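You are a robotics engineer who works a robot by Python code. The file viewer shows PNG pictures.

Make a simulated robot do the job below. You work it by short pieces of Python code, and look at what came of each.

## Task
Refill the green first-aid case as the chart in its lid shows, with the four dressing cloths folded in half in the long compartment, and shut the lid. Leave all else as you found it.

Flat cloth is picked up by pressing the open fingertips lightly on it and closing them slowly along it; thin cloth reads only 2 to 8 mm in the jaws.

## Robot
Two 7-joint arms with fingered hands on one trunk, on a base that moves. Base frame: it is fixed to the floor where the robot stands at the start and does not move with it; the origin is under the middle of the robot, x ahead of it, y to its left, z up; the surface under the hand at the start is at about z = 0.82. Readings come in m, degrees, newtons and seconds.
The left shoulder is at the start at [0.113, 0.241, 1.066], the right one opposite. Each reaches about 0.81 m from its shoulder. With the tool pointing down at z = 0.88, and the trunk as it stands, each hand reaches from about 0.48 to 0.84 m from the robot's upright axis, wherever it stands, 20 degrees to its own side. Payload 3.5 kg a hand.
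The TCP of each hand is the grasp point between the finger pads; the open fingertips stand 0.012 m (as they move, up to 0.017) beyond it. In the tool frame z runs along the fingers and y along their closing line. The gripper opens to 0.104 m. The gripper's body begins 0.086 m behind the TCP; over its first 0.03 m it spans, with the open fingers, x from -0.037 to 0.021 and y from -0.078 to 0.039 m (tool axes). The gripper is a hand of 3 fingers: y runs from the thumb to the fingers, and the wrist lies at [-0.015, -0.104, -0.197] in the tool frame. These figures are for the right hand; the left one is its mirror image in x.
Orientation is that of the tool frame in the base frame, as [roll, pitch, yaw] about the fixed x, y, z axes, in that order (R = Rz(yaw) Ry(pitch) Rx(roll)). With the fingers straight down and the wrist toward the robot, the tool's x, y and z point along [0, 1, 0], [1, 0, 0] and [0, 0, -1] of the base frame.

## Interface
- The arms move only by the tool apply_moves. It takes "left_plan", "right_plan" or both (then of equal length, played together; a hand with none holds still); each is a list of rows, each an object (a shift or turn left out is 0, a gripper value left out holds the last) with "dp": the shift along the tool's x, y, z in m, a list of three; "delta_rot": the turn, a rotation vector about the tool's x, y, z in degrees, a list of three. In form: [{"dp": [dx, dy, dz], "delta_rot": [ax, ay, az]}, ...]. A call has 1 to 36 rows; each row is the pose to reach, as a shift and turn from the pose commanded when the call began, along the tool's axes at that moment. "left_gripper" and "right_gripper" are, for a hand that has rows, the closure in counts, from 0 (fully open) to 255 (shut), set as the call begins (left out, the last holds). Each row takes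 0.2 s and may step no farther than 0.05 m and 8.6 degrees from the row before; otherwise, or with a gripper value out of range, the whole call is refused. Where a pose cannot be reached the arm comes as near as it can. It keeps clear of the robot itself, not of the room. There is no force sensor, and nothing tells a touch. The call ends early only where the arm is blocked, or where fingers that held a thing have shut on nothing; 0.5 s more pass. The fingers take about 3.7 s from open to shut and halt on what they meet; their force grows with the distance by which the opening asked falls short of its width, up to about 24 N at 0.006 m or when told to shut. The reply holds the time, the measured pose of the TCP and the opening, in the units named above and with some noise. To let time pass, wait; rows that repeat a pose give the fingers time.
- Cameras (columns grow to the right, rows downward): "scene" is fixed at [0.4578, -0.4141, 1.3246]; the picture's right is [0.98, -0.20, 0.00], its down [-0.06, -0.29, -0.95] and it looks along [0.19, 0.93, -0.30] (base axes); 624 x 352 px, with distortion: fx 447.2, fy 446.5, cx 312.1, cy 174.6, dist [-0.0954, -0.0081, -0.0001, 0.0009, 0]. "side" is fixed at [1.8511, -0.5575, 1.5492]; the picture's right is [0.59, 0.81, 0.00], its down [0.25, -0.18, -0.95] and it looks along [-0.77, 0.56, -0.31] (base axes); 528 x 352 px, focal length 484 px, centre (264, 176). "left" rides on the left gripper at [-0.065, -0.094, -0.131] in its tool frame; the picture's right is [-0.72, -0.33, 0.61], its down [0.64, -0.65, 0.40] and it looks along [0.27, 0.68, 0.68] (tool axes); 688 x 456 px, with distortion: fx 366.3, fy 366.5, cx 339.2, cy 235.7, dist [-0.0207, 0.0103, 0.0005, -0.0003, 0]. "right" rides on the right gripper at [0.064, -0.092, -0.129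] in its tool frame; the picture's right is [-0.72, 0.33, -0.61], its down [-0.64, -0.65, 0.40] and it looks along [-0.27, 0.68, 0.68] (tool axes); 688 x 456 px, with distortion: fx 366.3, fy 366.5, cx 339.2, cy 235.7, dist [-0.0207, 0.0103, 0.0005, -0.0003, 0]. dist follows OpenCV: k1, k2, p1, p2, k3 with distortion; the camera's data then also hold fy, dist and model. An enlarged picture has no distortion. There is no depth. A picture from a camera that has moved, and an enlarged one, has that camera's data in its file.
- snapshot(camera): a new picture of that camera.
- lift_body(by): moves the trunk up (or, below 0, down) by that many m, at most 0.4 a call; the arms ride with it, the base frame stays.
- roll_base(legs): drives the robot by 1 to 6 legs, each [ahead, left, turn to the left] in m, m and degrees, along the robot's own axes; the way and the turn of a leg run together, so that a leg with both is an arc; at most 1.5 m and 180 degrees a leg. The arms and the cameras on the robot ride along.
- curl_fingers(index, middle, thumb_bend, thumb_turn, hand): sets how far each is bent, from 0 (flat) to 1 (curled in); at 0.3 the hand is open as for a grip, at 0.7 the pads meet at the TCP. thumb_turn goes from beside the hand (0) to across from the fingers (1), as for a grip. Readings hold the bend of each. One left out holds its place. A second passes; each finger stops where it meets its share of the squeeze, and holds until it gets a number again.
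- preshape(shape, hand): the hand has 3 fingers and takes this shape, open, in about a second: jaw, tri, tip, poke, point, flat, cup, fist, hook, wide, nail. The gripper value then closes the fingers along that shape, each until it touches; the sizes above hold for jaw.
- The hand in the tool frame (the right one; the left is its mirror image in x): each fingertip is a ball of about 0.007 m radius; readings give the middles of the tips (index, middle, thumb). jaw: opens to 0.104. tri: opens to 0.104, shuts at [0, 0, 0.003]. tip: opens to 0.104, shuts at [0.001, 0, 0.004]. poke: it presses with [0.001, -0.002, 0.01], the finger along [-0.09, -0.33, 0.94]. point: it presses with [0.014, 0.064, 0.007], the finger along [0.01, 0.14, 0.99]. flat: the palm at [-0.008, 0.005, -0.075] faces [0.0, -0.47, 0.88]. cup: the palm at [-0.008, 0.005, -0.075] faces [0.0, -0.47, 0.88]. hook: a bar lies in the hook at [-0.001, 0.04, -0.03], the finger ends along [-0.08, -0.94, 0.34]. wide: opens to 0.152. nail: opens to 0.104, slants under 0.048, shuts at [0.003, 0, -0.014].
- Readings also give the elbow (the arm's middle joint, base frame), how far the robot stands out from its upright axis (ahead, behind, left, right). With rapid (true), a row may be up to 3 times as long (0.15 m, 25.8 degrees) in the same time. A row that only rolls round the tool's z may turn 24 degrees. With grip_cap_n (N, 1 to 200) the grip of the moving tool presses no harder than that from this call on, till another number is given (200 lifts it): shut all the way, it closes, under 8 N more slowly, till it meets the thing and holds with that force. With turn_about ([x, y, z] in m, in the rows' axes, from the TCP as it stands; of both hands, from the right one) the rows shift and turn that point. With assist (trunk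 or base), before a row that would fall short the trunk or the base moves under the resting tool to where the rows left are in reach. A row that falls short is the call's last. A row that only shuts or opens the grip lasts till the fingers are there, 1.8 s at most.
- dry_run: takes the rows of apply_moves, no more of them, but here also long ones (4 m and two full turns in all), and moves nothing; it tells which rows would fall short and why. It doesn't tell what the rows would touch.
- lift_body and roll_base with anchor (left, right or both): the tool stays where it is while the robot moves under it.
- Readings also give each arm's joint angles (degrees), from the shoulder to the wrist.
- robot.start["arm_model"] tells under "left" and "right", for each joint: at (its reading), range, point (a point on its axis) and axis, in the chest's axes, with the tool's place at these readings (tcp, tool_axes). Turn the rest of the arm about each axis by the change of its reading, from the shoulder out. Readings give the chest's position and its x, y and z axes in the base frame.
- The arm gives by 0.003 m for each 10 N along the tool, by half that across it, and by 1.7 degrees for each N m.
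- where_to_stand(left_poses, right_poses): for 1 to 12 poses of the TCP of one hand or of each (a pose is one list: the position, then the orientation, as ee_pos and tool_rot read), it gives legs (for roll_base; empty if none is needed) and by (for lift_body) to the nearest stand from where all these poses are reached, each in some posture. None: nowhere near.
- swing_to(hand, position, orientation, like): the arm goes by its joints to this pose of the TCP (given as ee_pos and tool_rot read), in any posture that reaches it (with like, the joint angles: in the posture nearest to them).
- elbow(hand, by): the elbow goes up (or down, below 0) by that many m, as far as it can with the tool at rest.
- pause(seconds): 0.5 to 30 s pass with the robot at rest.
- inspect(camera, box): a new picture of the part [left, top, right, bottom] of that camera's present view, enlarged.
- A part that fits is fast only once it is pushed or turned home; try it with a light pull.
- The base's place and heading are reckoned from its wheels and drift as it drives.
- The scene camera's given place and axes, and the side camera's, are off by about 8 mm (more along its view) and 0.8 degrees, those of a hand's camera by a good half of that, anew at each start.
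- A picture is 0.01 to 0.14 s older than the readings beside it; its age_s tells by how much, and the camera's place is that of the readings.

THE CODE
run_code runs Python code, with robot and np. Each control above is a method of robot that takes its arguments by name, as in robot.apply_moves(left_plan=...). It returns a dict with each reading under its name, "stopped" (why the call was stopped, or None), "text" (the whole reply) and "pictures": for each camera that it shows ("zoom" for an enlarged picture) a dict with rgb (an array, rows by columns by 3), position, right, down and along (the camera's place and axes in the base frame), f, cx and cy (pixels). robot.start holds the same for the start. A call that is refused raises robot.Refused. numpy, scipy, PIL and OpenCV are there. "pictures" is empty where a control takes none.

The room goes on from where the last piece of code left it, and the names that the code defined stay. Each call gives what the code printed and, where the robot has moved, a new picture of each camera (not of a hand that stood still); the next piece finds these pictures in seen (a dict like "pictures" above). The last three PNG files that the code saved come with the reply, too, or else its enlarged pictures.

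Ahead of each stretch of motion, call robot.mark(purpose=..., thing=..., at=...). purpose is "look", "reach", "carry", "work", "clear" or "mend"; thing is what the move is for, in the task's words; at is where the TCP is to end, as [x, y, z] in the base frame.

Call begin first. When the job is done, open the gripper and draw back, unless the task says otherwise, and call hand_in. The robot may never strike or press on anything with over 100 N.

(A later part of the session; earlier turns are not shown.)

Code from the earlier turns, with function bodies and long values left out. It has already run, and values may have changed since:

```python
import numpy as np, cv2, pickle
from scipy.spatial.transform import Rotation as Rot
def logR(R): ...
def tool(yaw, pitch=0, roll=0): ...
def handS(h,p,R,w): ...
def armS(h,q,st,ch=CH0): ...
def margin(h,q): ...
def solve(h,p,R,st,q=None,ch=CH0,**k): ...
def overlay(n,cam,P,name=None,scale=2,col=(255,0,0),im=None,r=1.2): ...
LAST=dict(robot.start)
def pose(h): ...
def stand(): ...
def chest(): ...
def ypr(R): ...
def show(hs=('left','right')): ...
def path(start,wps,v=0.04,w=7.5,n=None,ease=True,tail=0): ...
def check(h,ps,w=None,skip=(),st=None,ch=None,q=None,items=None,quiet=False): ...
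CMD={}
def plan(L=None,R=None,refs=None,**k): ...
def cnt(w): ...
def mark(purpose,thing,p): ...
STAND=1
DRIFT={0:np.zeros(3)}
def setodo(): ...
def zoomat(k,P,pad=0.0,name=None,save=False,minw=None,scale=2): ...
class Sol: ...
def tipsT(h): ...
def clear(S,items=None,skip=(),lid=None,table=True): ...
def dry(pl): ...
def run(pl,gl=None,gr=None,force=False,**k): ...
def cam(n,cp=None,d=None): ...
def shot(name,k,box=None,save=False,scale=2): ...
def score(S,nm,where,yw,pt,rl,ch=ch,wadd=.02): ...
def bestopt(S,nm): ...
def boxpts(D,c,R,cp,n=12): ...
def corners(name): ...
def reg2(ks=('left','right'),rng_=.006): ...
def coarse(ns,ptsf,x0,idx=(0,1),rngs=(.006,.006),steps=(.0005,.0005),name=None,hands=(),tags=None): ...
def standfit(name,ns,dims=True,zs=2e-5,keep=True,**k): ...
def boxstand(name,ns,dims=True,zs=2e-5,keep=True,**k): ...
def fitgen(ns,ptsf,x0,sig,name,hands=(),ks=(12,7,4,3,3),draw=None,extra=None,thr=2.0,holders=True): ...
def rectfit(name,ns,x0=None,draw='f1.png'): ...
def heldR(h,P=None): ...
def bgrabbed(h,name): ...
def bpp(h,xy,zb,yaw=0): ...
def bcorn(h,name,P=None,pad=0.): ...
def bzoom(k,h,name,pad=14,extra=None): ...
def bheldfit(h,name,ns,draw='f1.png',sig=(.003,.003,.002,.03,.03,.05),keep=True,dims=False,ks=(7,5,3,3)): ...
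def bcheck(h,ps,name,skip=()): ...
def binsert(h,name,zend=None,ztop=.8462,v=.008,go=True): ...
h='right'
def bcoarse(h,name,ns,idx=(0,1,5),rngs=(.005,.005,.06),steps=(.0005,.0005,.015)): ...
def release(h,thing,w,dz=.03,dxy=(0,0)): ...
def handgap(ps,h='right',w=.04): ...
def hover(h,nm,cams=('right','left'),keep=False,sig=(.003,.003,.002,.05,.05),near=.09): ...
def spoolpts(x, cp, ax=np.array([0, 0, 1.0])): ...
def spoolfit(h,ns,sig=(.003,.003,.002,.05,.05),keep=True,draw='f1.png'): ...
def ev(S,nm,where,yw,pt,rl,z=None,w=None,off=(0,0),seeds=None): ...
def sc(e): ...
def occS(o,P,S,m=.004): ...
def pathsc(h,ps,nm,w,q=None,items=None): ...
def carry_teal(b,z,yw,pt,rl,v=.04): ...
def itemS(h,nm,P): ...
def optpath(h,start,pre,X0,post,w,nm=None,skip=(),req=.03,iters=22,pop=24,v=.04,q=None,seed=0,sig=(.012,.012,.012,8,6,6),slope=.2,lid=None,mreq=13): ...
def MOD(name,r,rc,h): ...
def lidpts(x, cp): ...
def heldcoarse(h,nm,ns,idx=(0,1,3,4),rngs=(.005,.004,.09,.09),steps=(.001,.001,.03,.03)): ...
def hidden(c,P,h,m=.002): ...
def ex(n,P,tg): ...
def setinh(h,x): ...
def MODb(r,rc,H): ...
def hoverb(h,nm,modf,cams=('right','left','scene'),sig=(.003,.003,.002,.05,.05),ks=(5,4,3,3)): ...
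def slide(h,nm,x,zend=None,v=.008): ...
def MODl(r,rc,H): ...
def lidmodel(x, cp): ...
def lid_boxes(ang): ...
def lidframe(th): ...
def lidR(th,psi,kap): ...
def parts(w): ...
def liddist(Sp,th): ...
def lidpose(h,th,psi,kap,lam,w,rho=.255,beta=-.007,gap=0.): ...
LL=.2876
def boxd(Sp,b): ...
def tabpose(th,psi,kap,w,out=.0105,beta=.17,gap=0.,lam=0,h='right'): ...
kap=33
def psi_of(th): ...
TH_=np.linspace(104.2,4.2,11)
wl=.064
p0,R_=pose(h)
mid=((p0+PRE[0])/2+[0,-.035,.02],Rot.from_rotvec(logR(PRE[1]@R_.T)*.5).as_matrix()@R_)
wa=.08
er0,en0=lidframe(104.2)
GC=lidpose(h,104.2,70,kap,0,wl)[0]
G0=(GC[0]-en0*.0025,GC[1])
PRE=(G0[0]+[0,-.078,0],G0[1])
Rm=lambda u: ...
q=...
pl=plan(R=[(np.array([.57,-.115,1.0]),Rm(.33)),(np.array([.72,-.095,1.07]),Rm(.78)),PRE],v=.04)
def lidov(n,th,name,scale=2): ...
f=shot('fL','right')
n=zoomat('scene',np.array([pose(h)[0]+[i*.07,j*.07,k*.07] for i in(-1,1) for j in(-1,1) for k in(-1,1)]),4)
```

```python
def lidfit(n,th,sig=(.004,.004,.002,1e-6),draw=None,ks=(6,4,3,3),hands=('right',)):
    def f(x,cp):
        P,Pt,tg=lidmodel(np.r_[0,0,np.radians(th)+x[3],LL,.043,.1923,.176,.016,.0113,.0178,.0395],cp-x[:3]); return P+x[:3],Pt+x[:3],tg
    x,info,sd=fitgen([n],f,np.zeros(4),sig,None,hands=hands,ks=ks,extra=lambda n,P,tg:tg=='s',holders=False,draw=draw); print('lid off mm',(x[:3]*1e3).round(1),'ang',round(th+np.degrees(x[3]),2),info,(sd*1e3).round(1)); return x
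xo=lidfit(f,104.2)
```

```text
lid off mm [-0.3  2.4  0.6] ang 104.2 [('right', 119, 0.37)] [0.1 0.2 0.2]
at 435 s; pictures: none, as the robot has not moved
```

```python
p_=pose(h)[0]; DRIFT[STAND][:2]-=xo[:2]; setodo(); d_=pose(h)[0]-p_; CMD[h]=(CMD[h][0]+d_,CMD[h][1]); print(d_)
GC=lidpose(h,104.2,70,kap,0,wl,beta=-.006)[0]; G1=(GC[0]-en0*.0025,GC[1])
pl=plan(R=[G1],refs=CMD,v=.025); run(pl)
run(plan(R=[G1],refs=CMD,n=1),None,cnt(wl)); show((h,))
def gaps(th):
    w=LAST[h+'_grip_width']; T_,F_=parts(w); D=liddist(handS(h,*pose(h),w),th); print('thumb',D[T_].min().round(4),'fingers',D[F_].min().round(4))
gaps(104.2)
n=zoomat('right',np.array([pose(h)[0]+[i*.05,j*.04,k*.05] for i in(-1,1) for j in(-1,1) for k in(-1,1)]),4); lidov(n,104.2,'f1.png'); lidfit(n,104.2,sig=(.004,.002,.002,1e-6))
n=zoomat('scene',np.array([pose(h)[0]+[i*.06,j*.06,k*.06] for i in(-1,1) for j in(-1,1) for k in(-1,1)]),4); lidov(n,104.2,'f2.png')
```

```text
[ 0.0003 -0.0024  0.    ]
  dry: every row is in reach
  right at [0.8093 0.012  1.102 ] [-34.08 -69.8   65.6 ] err mm [ 0.2 -0.  -0.4] w 0.0826
  dry: every row is in reach
  right at [0.8093 0.0117 1.1018] [-34.18 -69.8   65.6 ] err mm [ 0.1 -0.3 -0.6] w 0.0653
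t 438.7 stand [ 0.4294 -0.7142 91.8156] chest [0.0957 0.0006 1.0715]
  right [0.8093 0.0117 1.1018] [-34.18 -69.8   65.6 ] w 0.0653 q [97.7, 68.8, -63.4, 94.0, 55.9, -47.1, 136.6] tips [[0.0054, 0.0387, 0.0041], [-0.0109, 0.0382, 0.0036], [-0.0002, -0.0406, 0.0029]]
thumb 0.0027 fingers 0.0037
lid off mm [-0.7 -0.  -0.8] ang 104.2 [('right', 43, 0.61)] [0.1 2.  0.2]
at 439 s; pictures: scene, right, side, f1.png, f2.png
```

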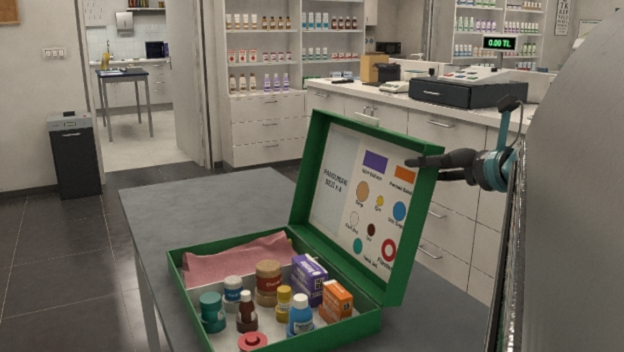

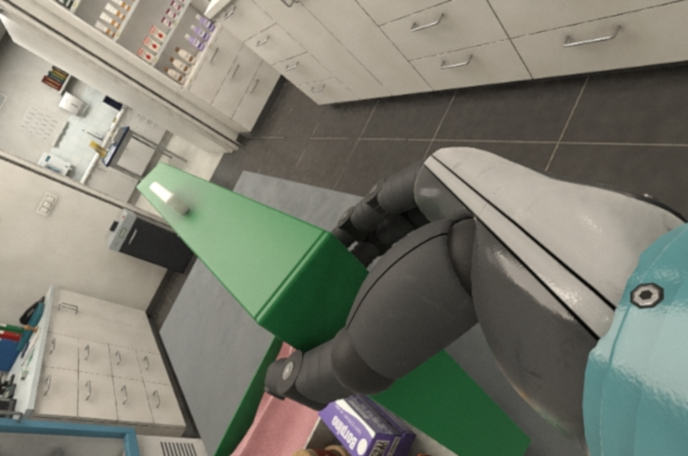

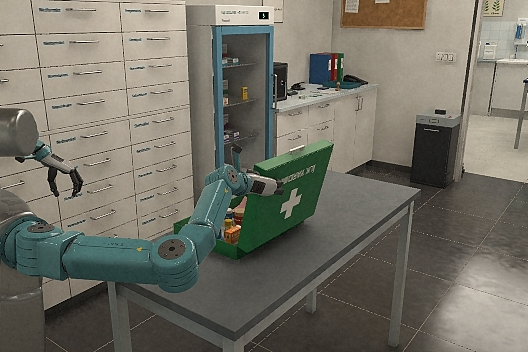

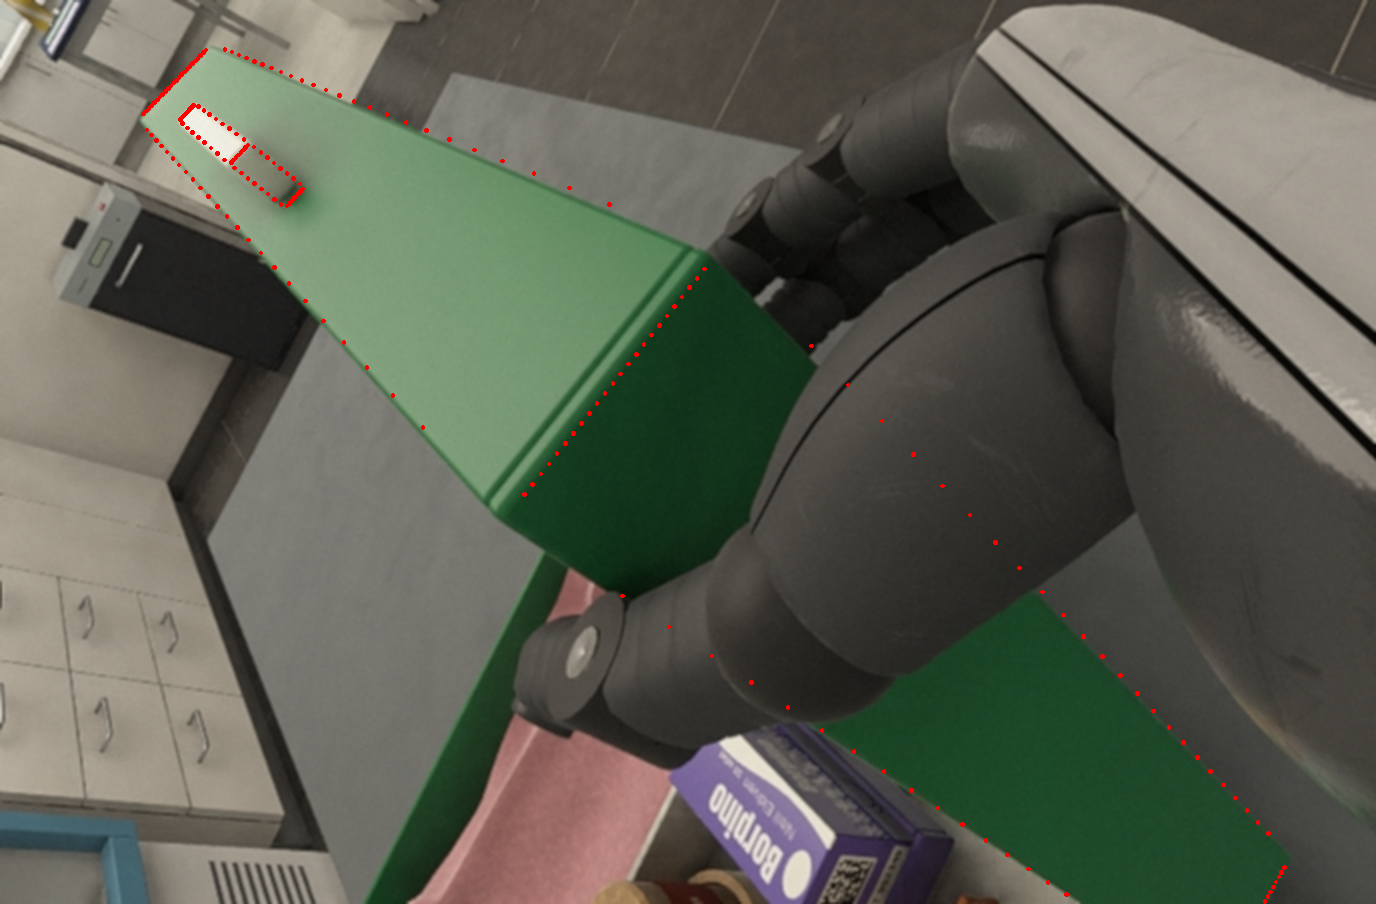

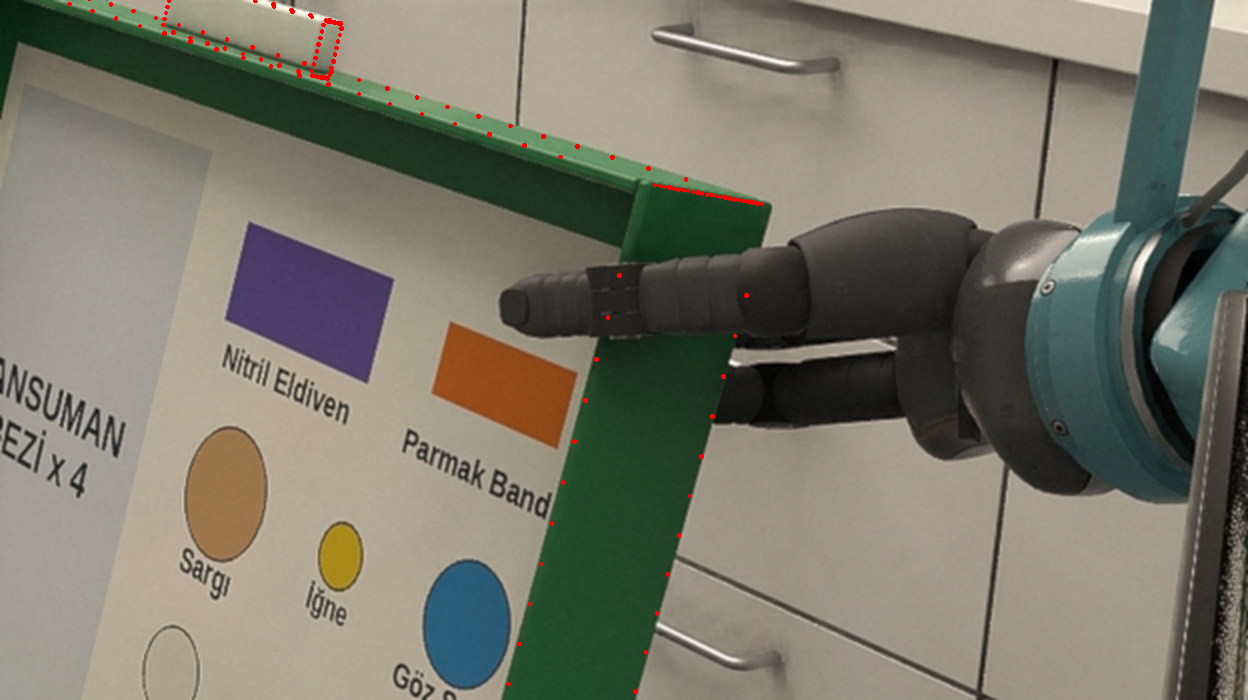

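```python
wl=.0653; n_=26; sp=np.ones(n_); sp[:3]=[.3,.5,.8]; sp[-3:]=[.8,.55,.3]; ths=103.6-(103.6-14)*np.cumsum(sp)/sp.sum()
ps=[lidpose(h,th,psi_of(th),kap,0,wl,beta=-.006)[0] for th in ths]; print(ths.round(1)); print(np.linalg.norm(ps[0][0]-CMD[h][0]))
mark('work','lid of the first-aid case',lidpose(h,4,98,kap,0,wl)[0][0])
run({h:(CMD[h],ps)}); show((h,)); gaps(14)
EP=np.array([[.43,-.05,.85],[.43,.03,.96],[.54,-.05,.85],[.54,.03,.96]])
for i,k in enumerate(('right','left','scene')):
    n=zoomat(k,EP,20 if k!='scene' else 8); lidov(n,14,f'g{i}.png'); globals()['nE_'+k]=n
```

```text
[102.4 100.5  97.4  93.6  89.7  85.9  82.   78.2  74.3  70.5  66.6  62.8  58.9  55.   51.2  47.3  43.5  39.6  35.8  31.9  28.1  24.2  20.4  17.3  15.2  14. ]
0.00465540524739207
  dry: every row is in reach
  right at [0.4827 0.0131 0.9542] [95.42 58.4  13.9 ] err mm [-0.2 -0.3 -0.6] w 0.0644
t 444.4 stand [ 0.4293 -0.7141 91.8156] chest [0.0952 0.0005 1.0726]
  right [0.4827 0.0131 0.9542] [95.42 58.4  13.9 ] w 0.0644 q [96.6, 28.1, -98.4, 98.0, -18.9, -70.6, 117.7] tips [[0.0054, 0.0387, 0.0041], [-0.0109, 0.0382, 0.0036], [0.0004, -0.0398, 0.0033]]
thumb 0.0003 fingers 0.0056
at 444 s; pictures: scene, right, side, g0.png, g1.png, g2.png
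```

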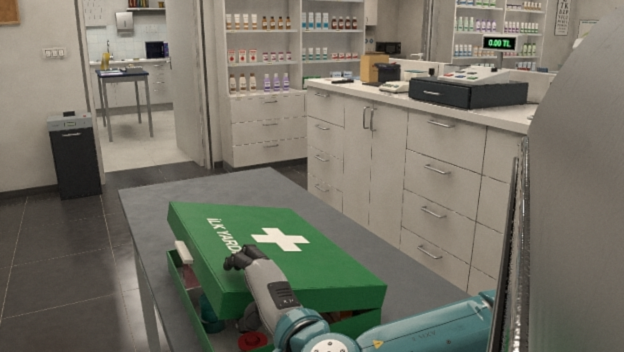

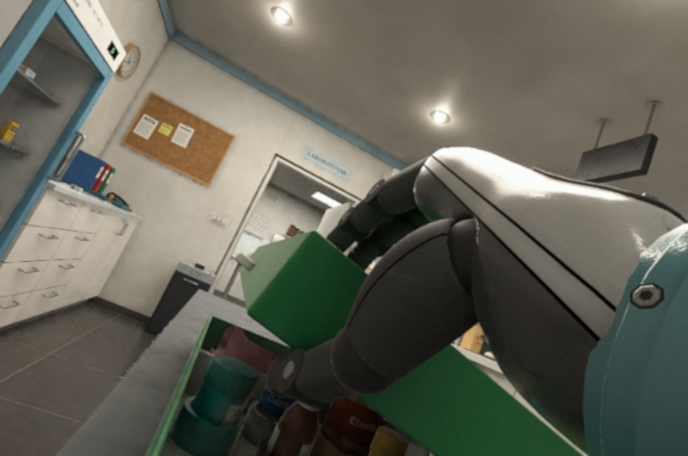

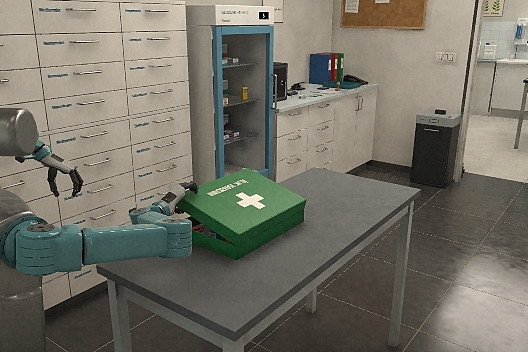

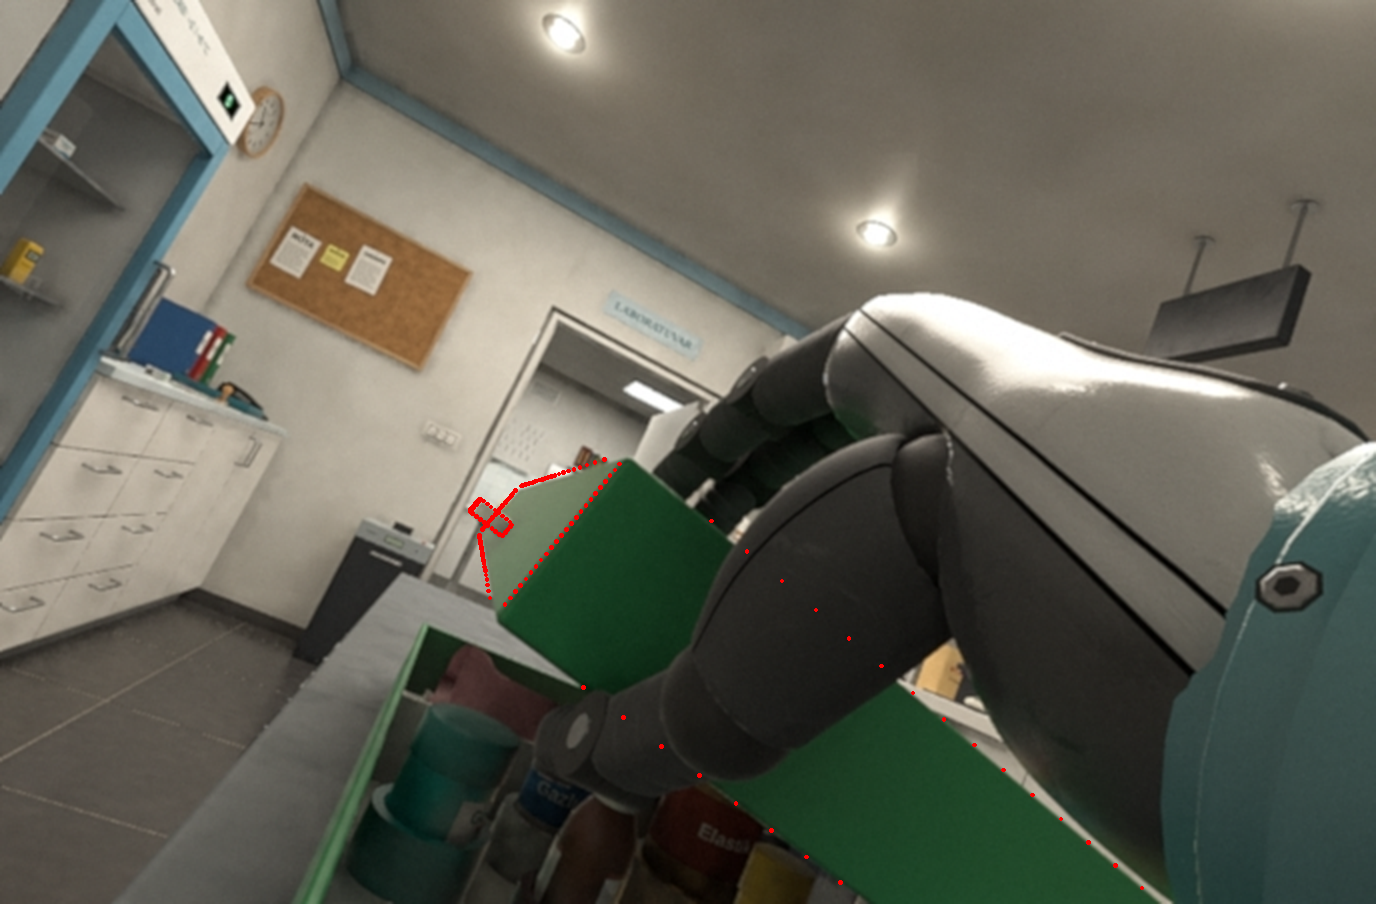

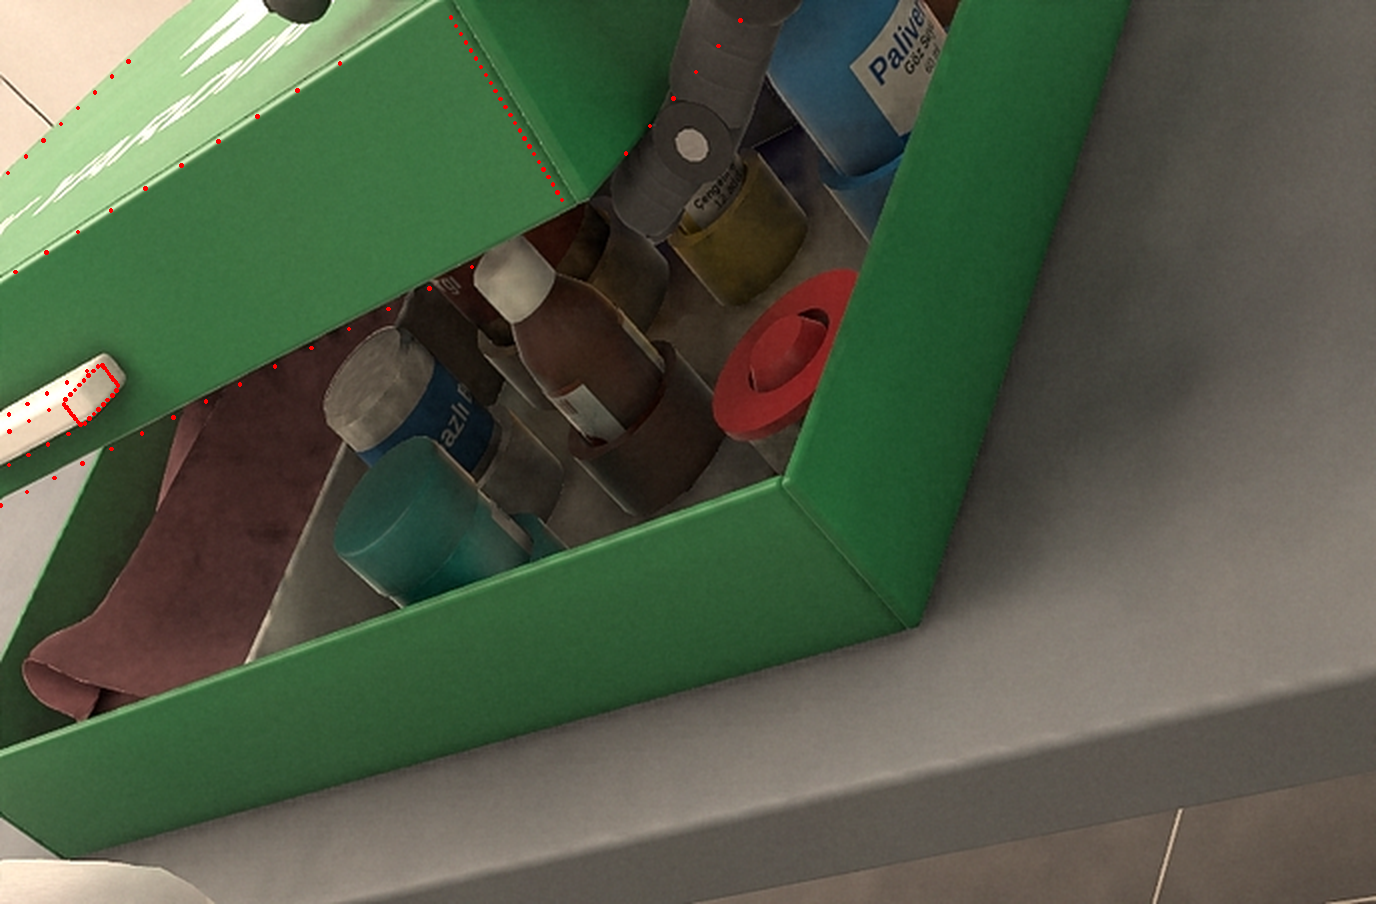

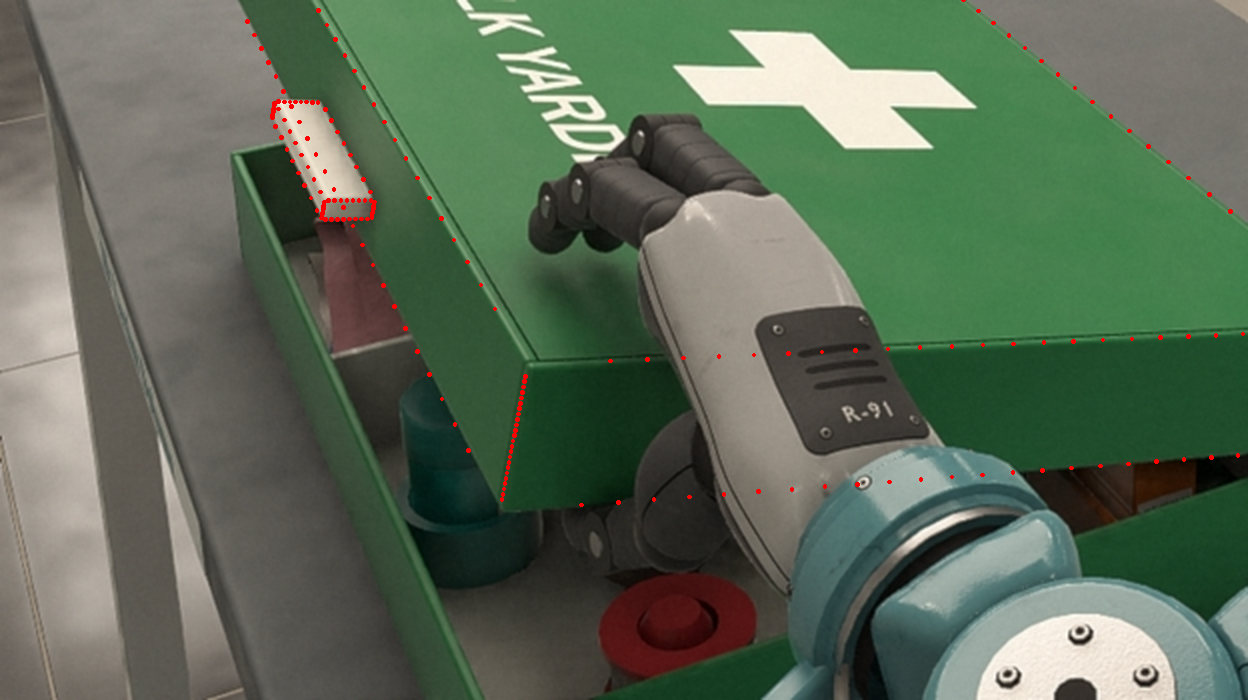

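```python
xo=lidfit(nE_right,13.9,sig=(.002,.002,.001,.01)); lidfit(nE_scene,13.9,sig=(.001,.001,.001,.01))
tip=np.array([.0004,-.0400,.0033]); ps=[]
for th,be in((12.9,-.006),(10.8,-.0065),(8.6,-.008),(6.7,-.0105),(5.3,-.0135)): ps.append(lidpose(h,th,psi_of(th),kap+(14-th)*.2,0,wl,beta=be)[0])
Re=ps[-1][1]; c=ps[-1][0]+Re@tip; print('ball',c.round(4),'h',round(c[2]-.8663,4))
for s_,h_ in((.0005,.0125),(.003,.0108),(.005,.0094),(.007,.008),(.009,.0066),(.0115,.0055),(.016,.005)):
    ps.append((np.array([c[0]-.0005,-.016-s_,.8663+h_])-Re@tip,Re))
T_,F_=parts(wl)
for P in ps:
    Hs=handS(h,*P,wl); print((P[0]+P[1]@tip).round(4),clear(Hs,None,('lid',)),'fingers over shut lid',liddist(Hs[F_],0).min().round(3))
check(h,ps,w=wl,skip=('lid',))
```

```text
lid off mm [1.5 1.2 0.3] ang 13.78 [('right', 122, 0.4)] [0.2 1.2 0.6 2.1]
lid off mm [ 0.1 -0.4  0.6] ang 14.01 [('scene', 92, 0.4)] [0.2 0.5 0.2 0.7]
ball [ 0.4706 -0.0131  0.8827] h 0.0164
[ 0.4747 -0.0055  0.9154] (0.0403, 'case') fingers over shut lid 0.06
[ 0.4731 -0.006   0.9061] (0.0311, 'case') fingers over shut lid 0.052
[ 0.4717 -0.0075  0.8963] (0.0215, 'case') fingers over shut lid 0.042
[ 0.471  -0.0101  0.8883] (0.0138, 'case') fingers over shut lid 0.035
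[ 0.4706 -0.0131  0.8827] (0.0085, 'case') fingers over shut lid 0.029
[ 0.4701 -0.0165  0.8788] (0.0046, 'case') fingers over shut lid 0.025
[ 0.4701 -0.019   0.8771] (0.0032, 'case') fingers over shut lid 0.023
[ 0.4701 -0.021   0.8757] (0.0026, 'case') fingers over shut lid 0.022
[ 0.4701 -0.023   0.8743] (0.0025, 'case') fingers over shut lid 0.021
[ 0.4701 -0.025   0.8729] (0.003, 'case') fingers over shut lid 0.019
[ 0.4701 -0.0275  0.8718] (0.0046, 'case') fingers over shut lid 0.018
[ 0.4701 -0.032   0.8713] (0.0086, 'case') fingers over shut lid 0.018
  right: n=12 ikerr=0.0000 margin=(44, 11) hand=(0.0025, 'case', 8) arm=(0.0694, 'table', 11) self=(0.06, 2) qend=[ 88.  28. -95. 100. -24. -69. 107.]
at 444 s; pictures: none, as the robot has not moved
```

```python
ps=[(p+[0,.0006,0],R_) for p,R_ in ps]
run({h:(CMD[h],ps)}); show((h,))
EP=np.array([[.43,-.05,.83],[.43,.03,.93],[.54,-.05,.83],[.54,.03,.93]])
for i,k in enumerate(('right','left')):
    n=zoomat(k,EP,20,f'g{i}',True)
n=zoomat('scene',np.array([[a,b,z] for a in(.42,.7256) for b in(-.016,.368) for z in(.83,.91)]),2,'g2',True); lidfit(n,0,sig=(.001,.001,.001,.03))
```

```text
dry: every row is in reach
  right at [ 0.4712 -0.0112  0.9059] [97.62 56.    5.2 ] err mm [ 0.2  0.2 -0.2] w 0.0642
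t 447.8 stand [ 0.4293 -0.7141 91.8156] chest [0.0955 0.0006 1.0719]
  right [ 0.4712 -0.0112  0.9059] [97.62 56.    5.2 ] w 0.0642 q [95.6, 27.3, -104.4, 100.4, -20.9, -72.1, 113.8] tips [[0.0054, 0.0387, 0.0041], [-0.0109, 0.0382, 0.0036], [0.0004, -0.0398, 0.0033]]
lid off mm [-0.  -0.2  0.8] ang 0.22 [('scene', 175, 0.24)] [0.1 0.2 0.2 0.9]
at 448 s; pictures: scene, right, side, g0.png, g1.png, g2.png
```

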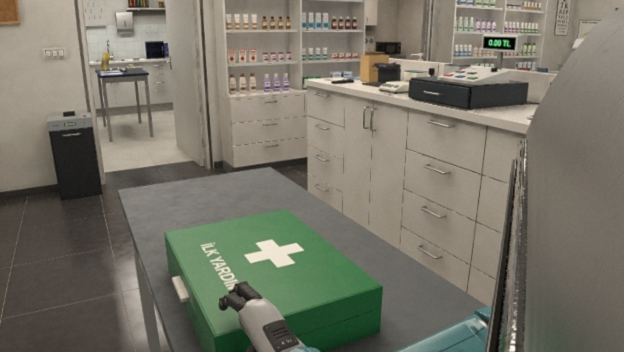

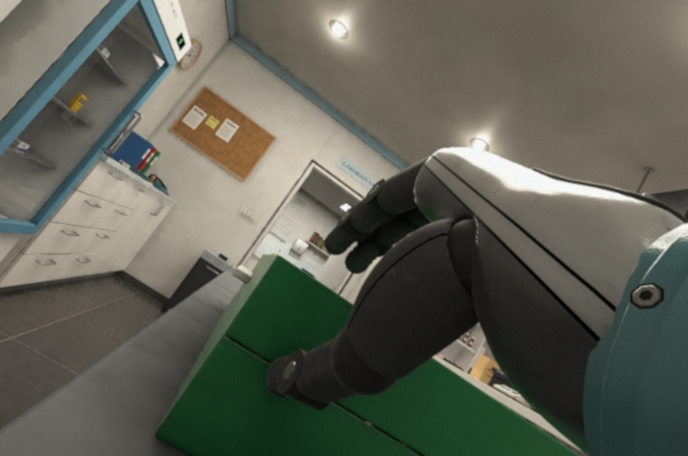

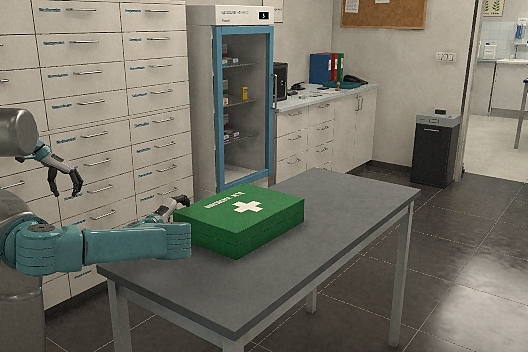

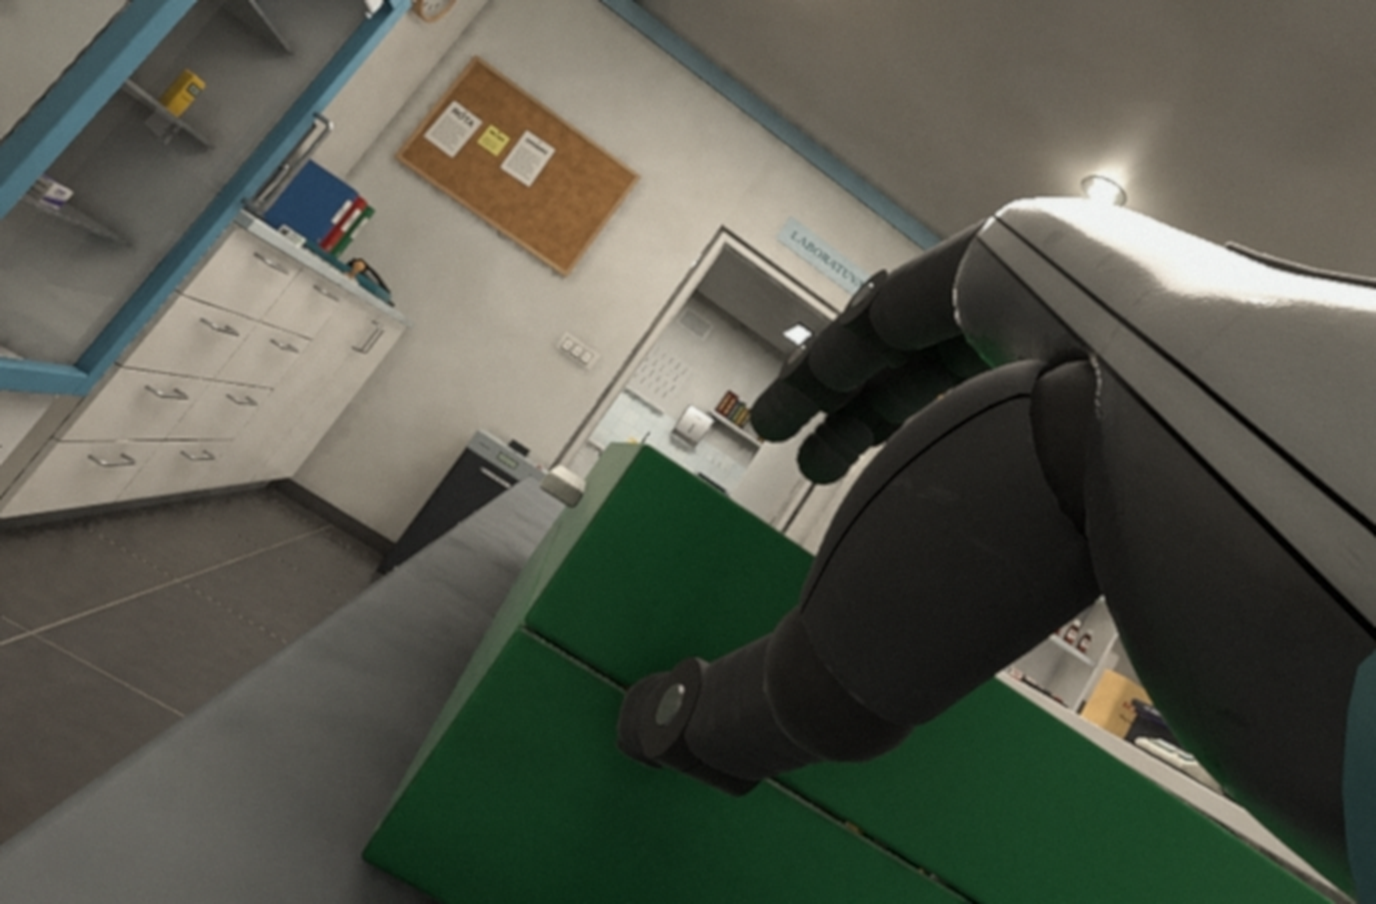

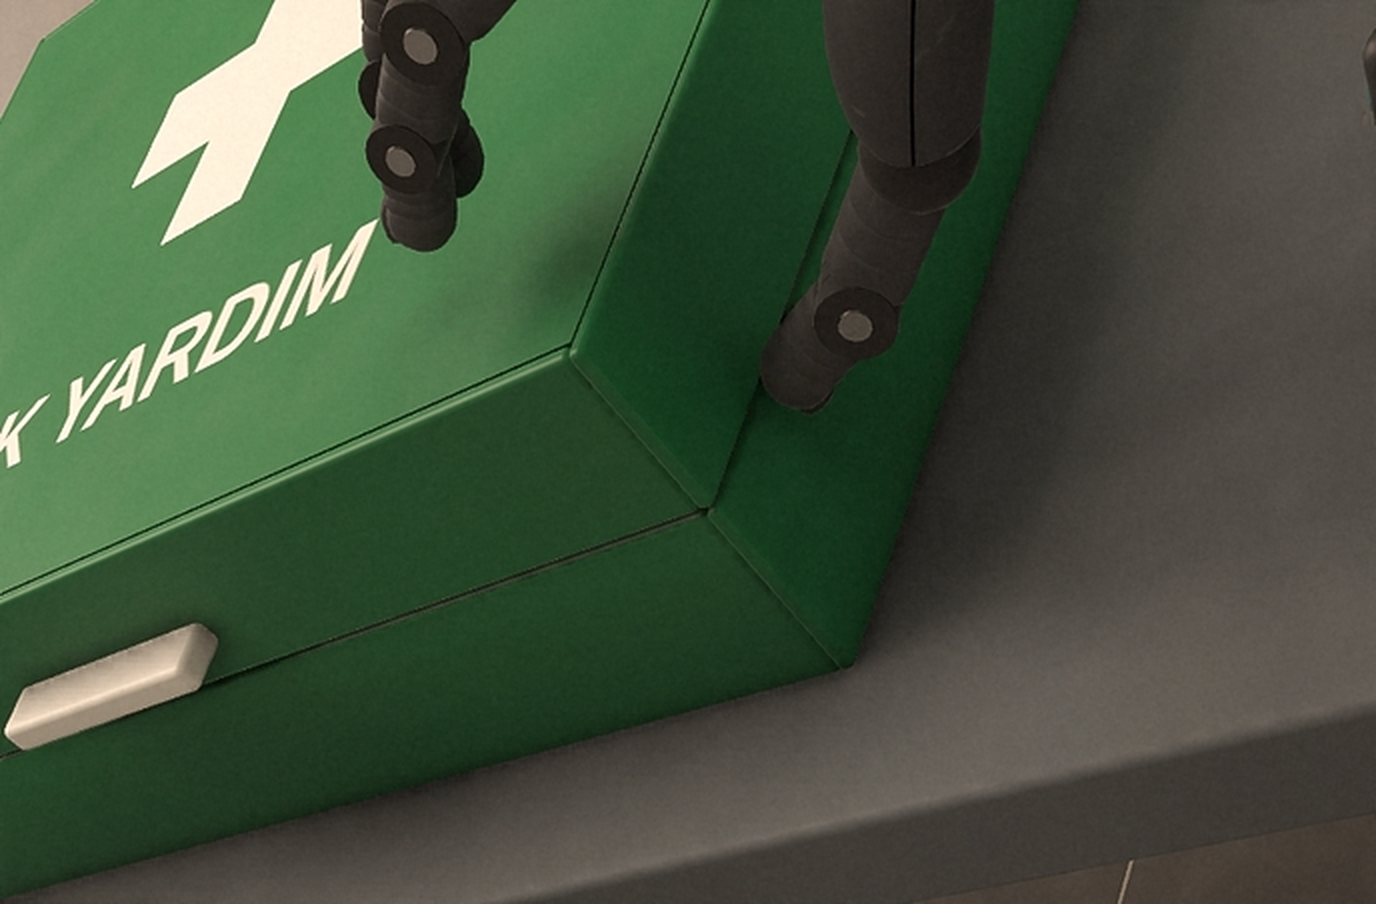

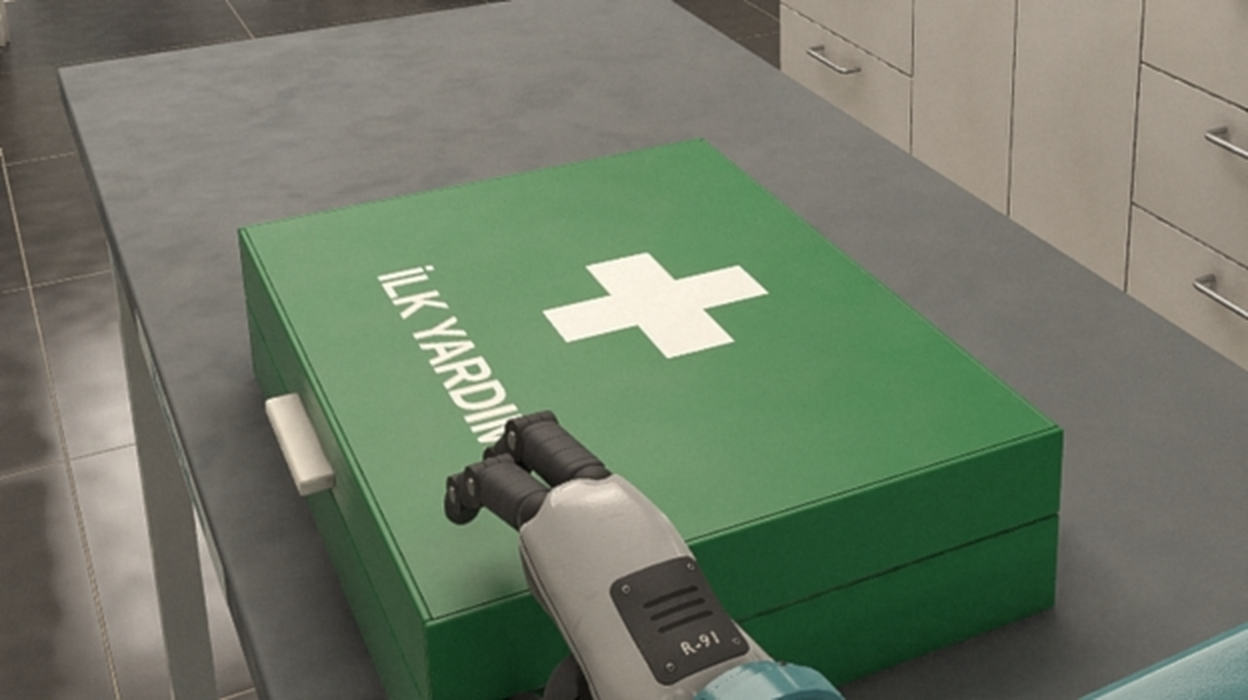

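```python
LIDANG=0.; p0,R_=CMD[h]
wp=[(p0+[.003,-.035,.025],R_),(np.array([.52,-.115,1.02]),tool(95,50,6))]
pl=plan(R=wp,L=[pose('left')],refs={'right':CMD[h]},v=.025); check(h,pl[h][1],w=.104); check(h,pl[h][1][:3],w=.08)
pl={k:(v[0],v[1]+[v[1][-1]]*3) for k,v in pl.items()}
mark('clear','lid of the first-aid case',wp[-1][0]); r=run(pl,0,0); show()
PC_=np.array([[a,b,z] for a in(.42,.7256) for b in(-.016,.368) for z in(.82,.91)])
n=zoomat('scene',PC_,2,'g0',True); lidfit(n,0,sig=(.001,.001,.001,.03)); zoomat('side',PC_,4,'g1',True); zoomat('left',PC_,2,'g2',True)
```

```text
right: n=9 ikerr=0.0000 margin=(10, 8) hand=(0.0281, 'lid', 0) arm=(0.0757, 'table', 0) self=(0.062, 0) qend=[104.  42. -89. 134.   2. -88.  95.]
  right: n=3 ikerr=0.0000 margin=(30, 2) hand=(0.021, 'lid', 0) arm=(0.0757, 'table', 0) self=(0.062, 0) qend=[  96.   32. -101.  114.  -18.  -79.  107.]
  dry: every row is in reach
  left at [ 0.1435 -0.2317  0.975 ] [46.52 -0.   -0.1 ] err mm [-0.  -0.1 -0. ] w 0.0994
  right at [ 0.52   -0.1146  1.0193] [95.02 50.3   6.2 ] err mm [ 0.   0.4 -0.7] w 0.0971
t 450.3 stand [ 0.4293 -0.7141 91.8156] chest [0.095  0.0006 1.0729]
  left [ 0.1435 -0.2317  0.975 ] [46.52 -0.   -0.1 ] w 0.0994 q [106.8, 73.9, -71.0, 117.6, 100.4, -71.1, 0.3] tips [[-0.006, 0.0586, 0.002], [0.0104, 0.0582, 0.0044], [0.0003, -0.0596, 0.0015]]
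  right [ 0.52   -0.1146  1.0193] [95.02 50.3   6.2 ] w 0.0971 q [109.0, 41.8, -95.3, 133.4, 3.0, -87.8, 100.1] tips [[0.0056, 0.0581, 0.002], [-0.011, 0.0591, 0.004], [0.0001, -0.0595, 0.0017]]
lid off mm [ 0.1 -0.8  1.2] ang 0.21 [('scene', 57, 0.28)] [0.3 0.6 0.4 1.5]
at 452 s; pictures: scene, right, left, side, g0.png, g1.png, g2.png
```

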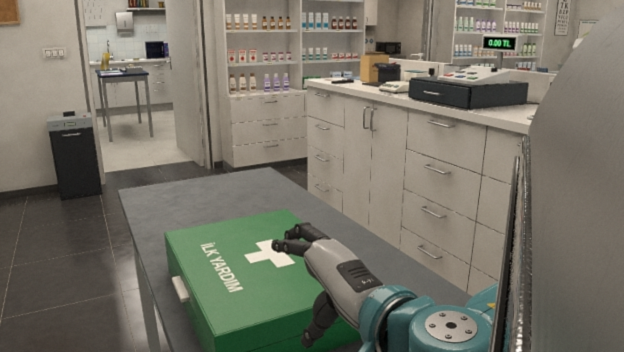

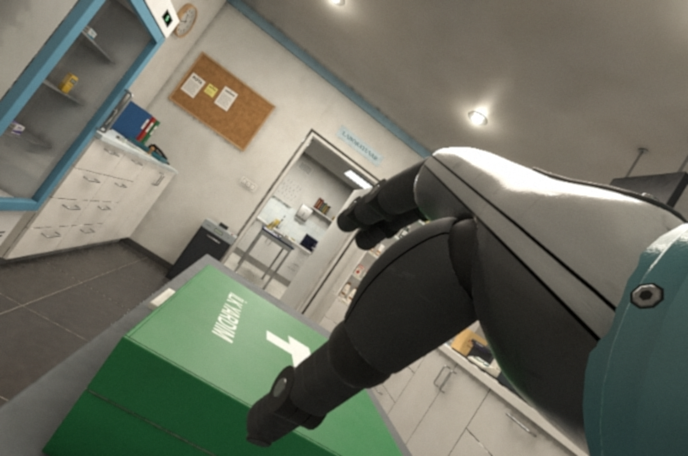

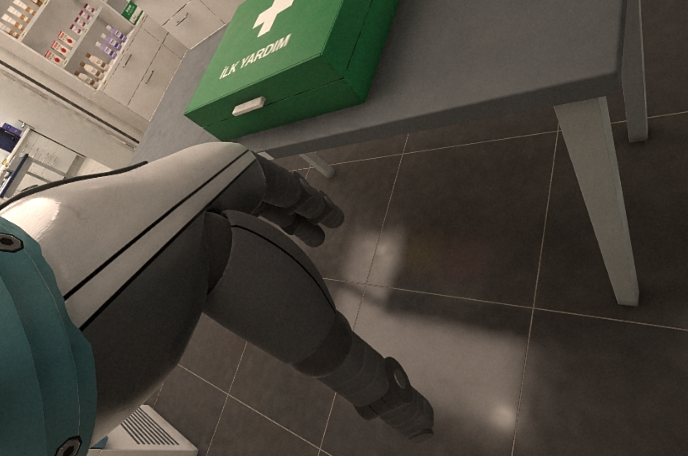

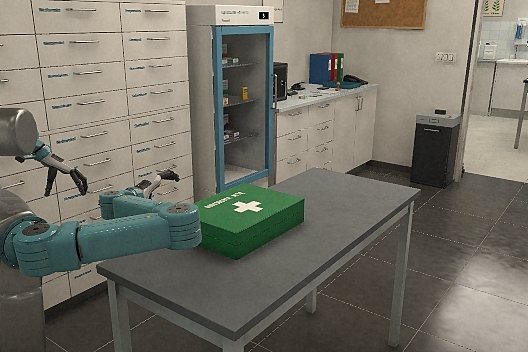

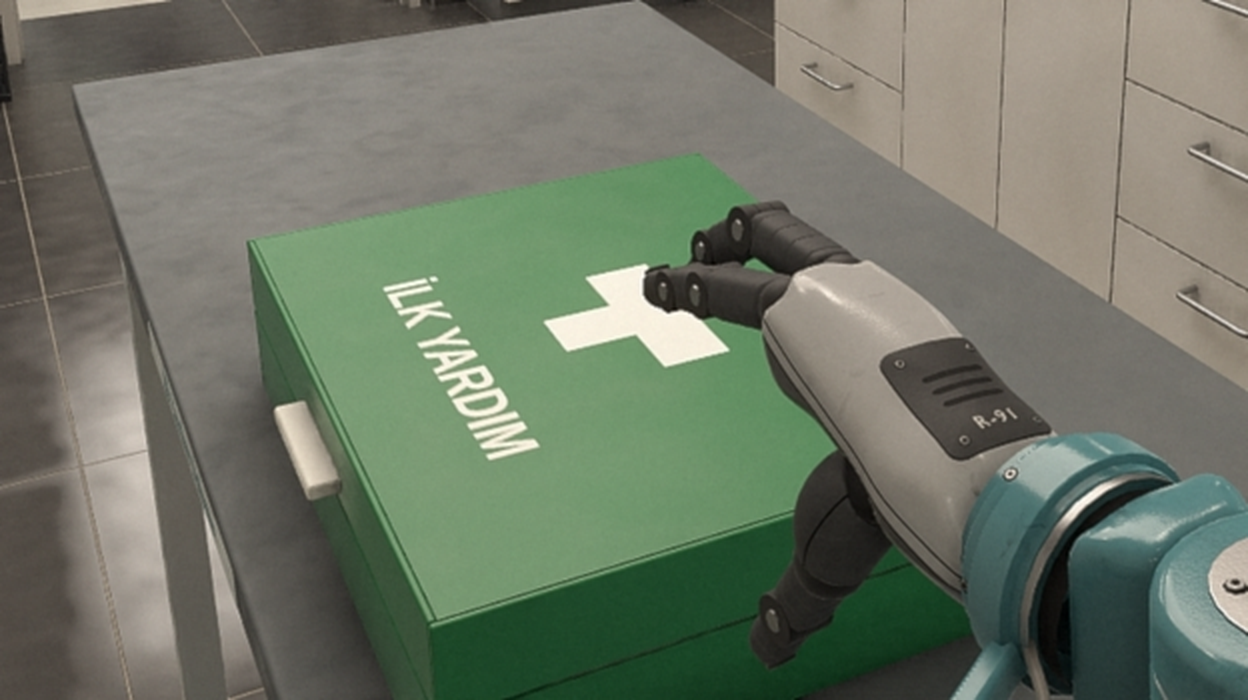

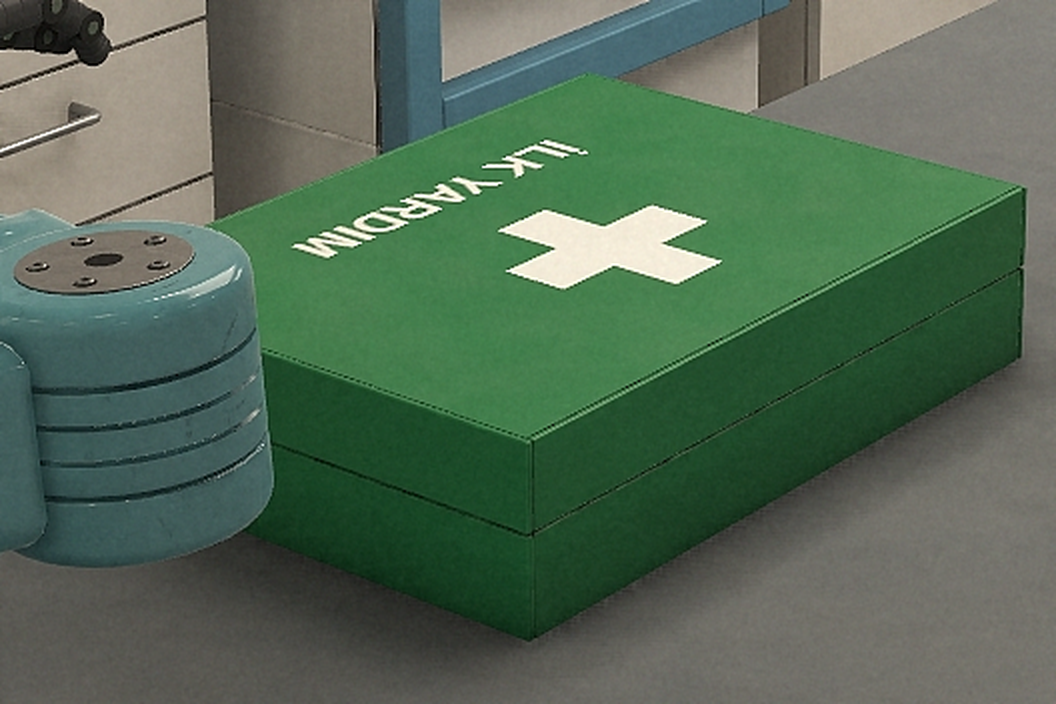

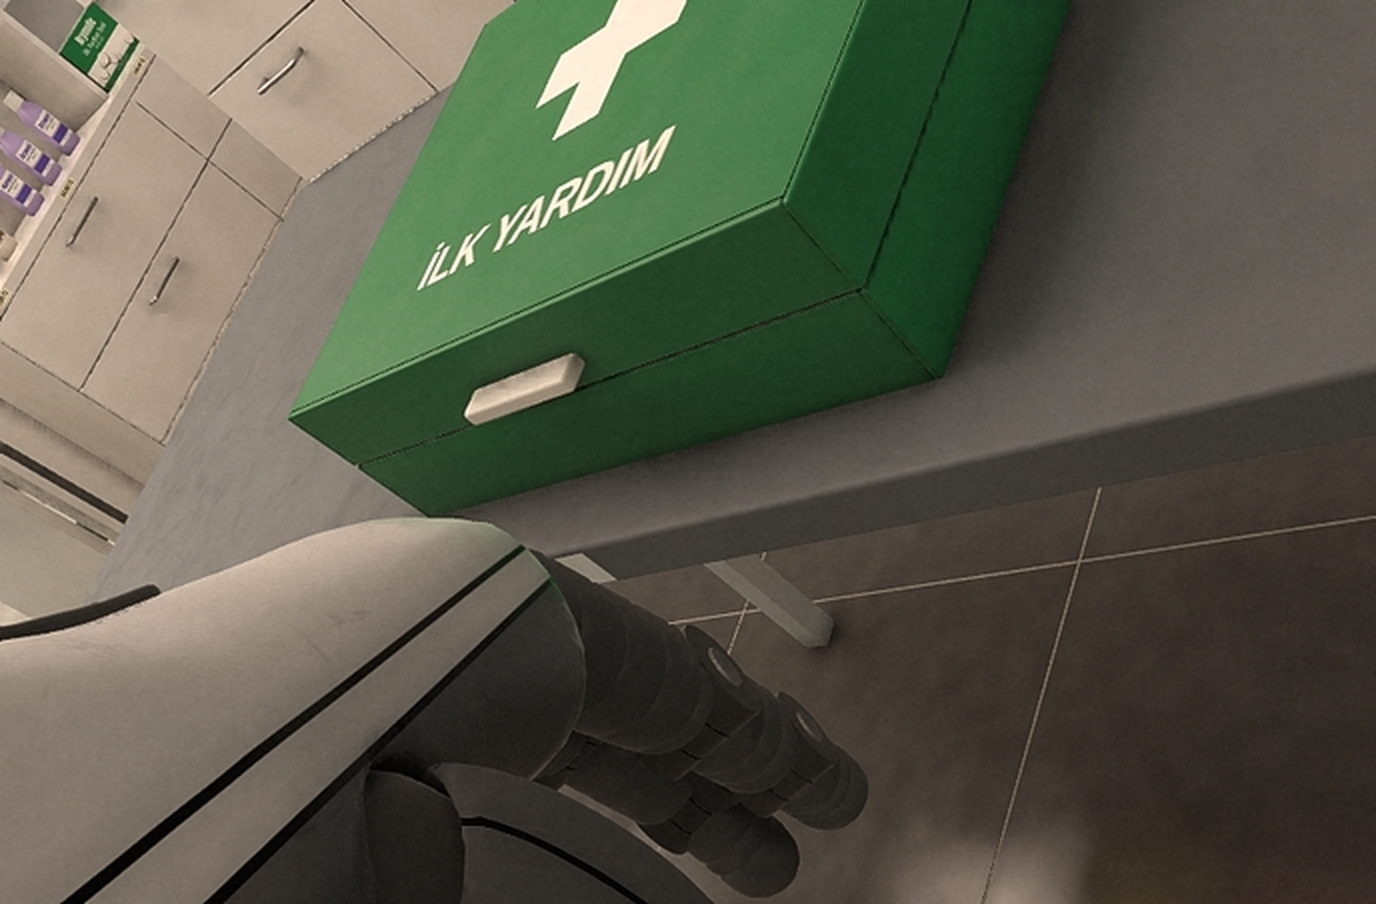

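Request:
hand_in()

```text
Handed in.
```

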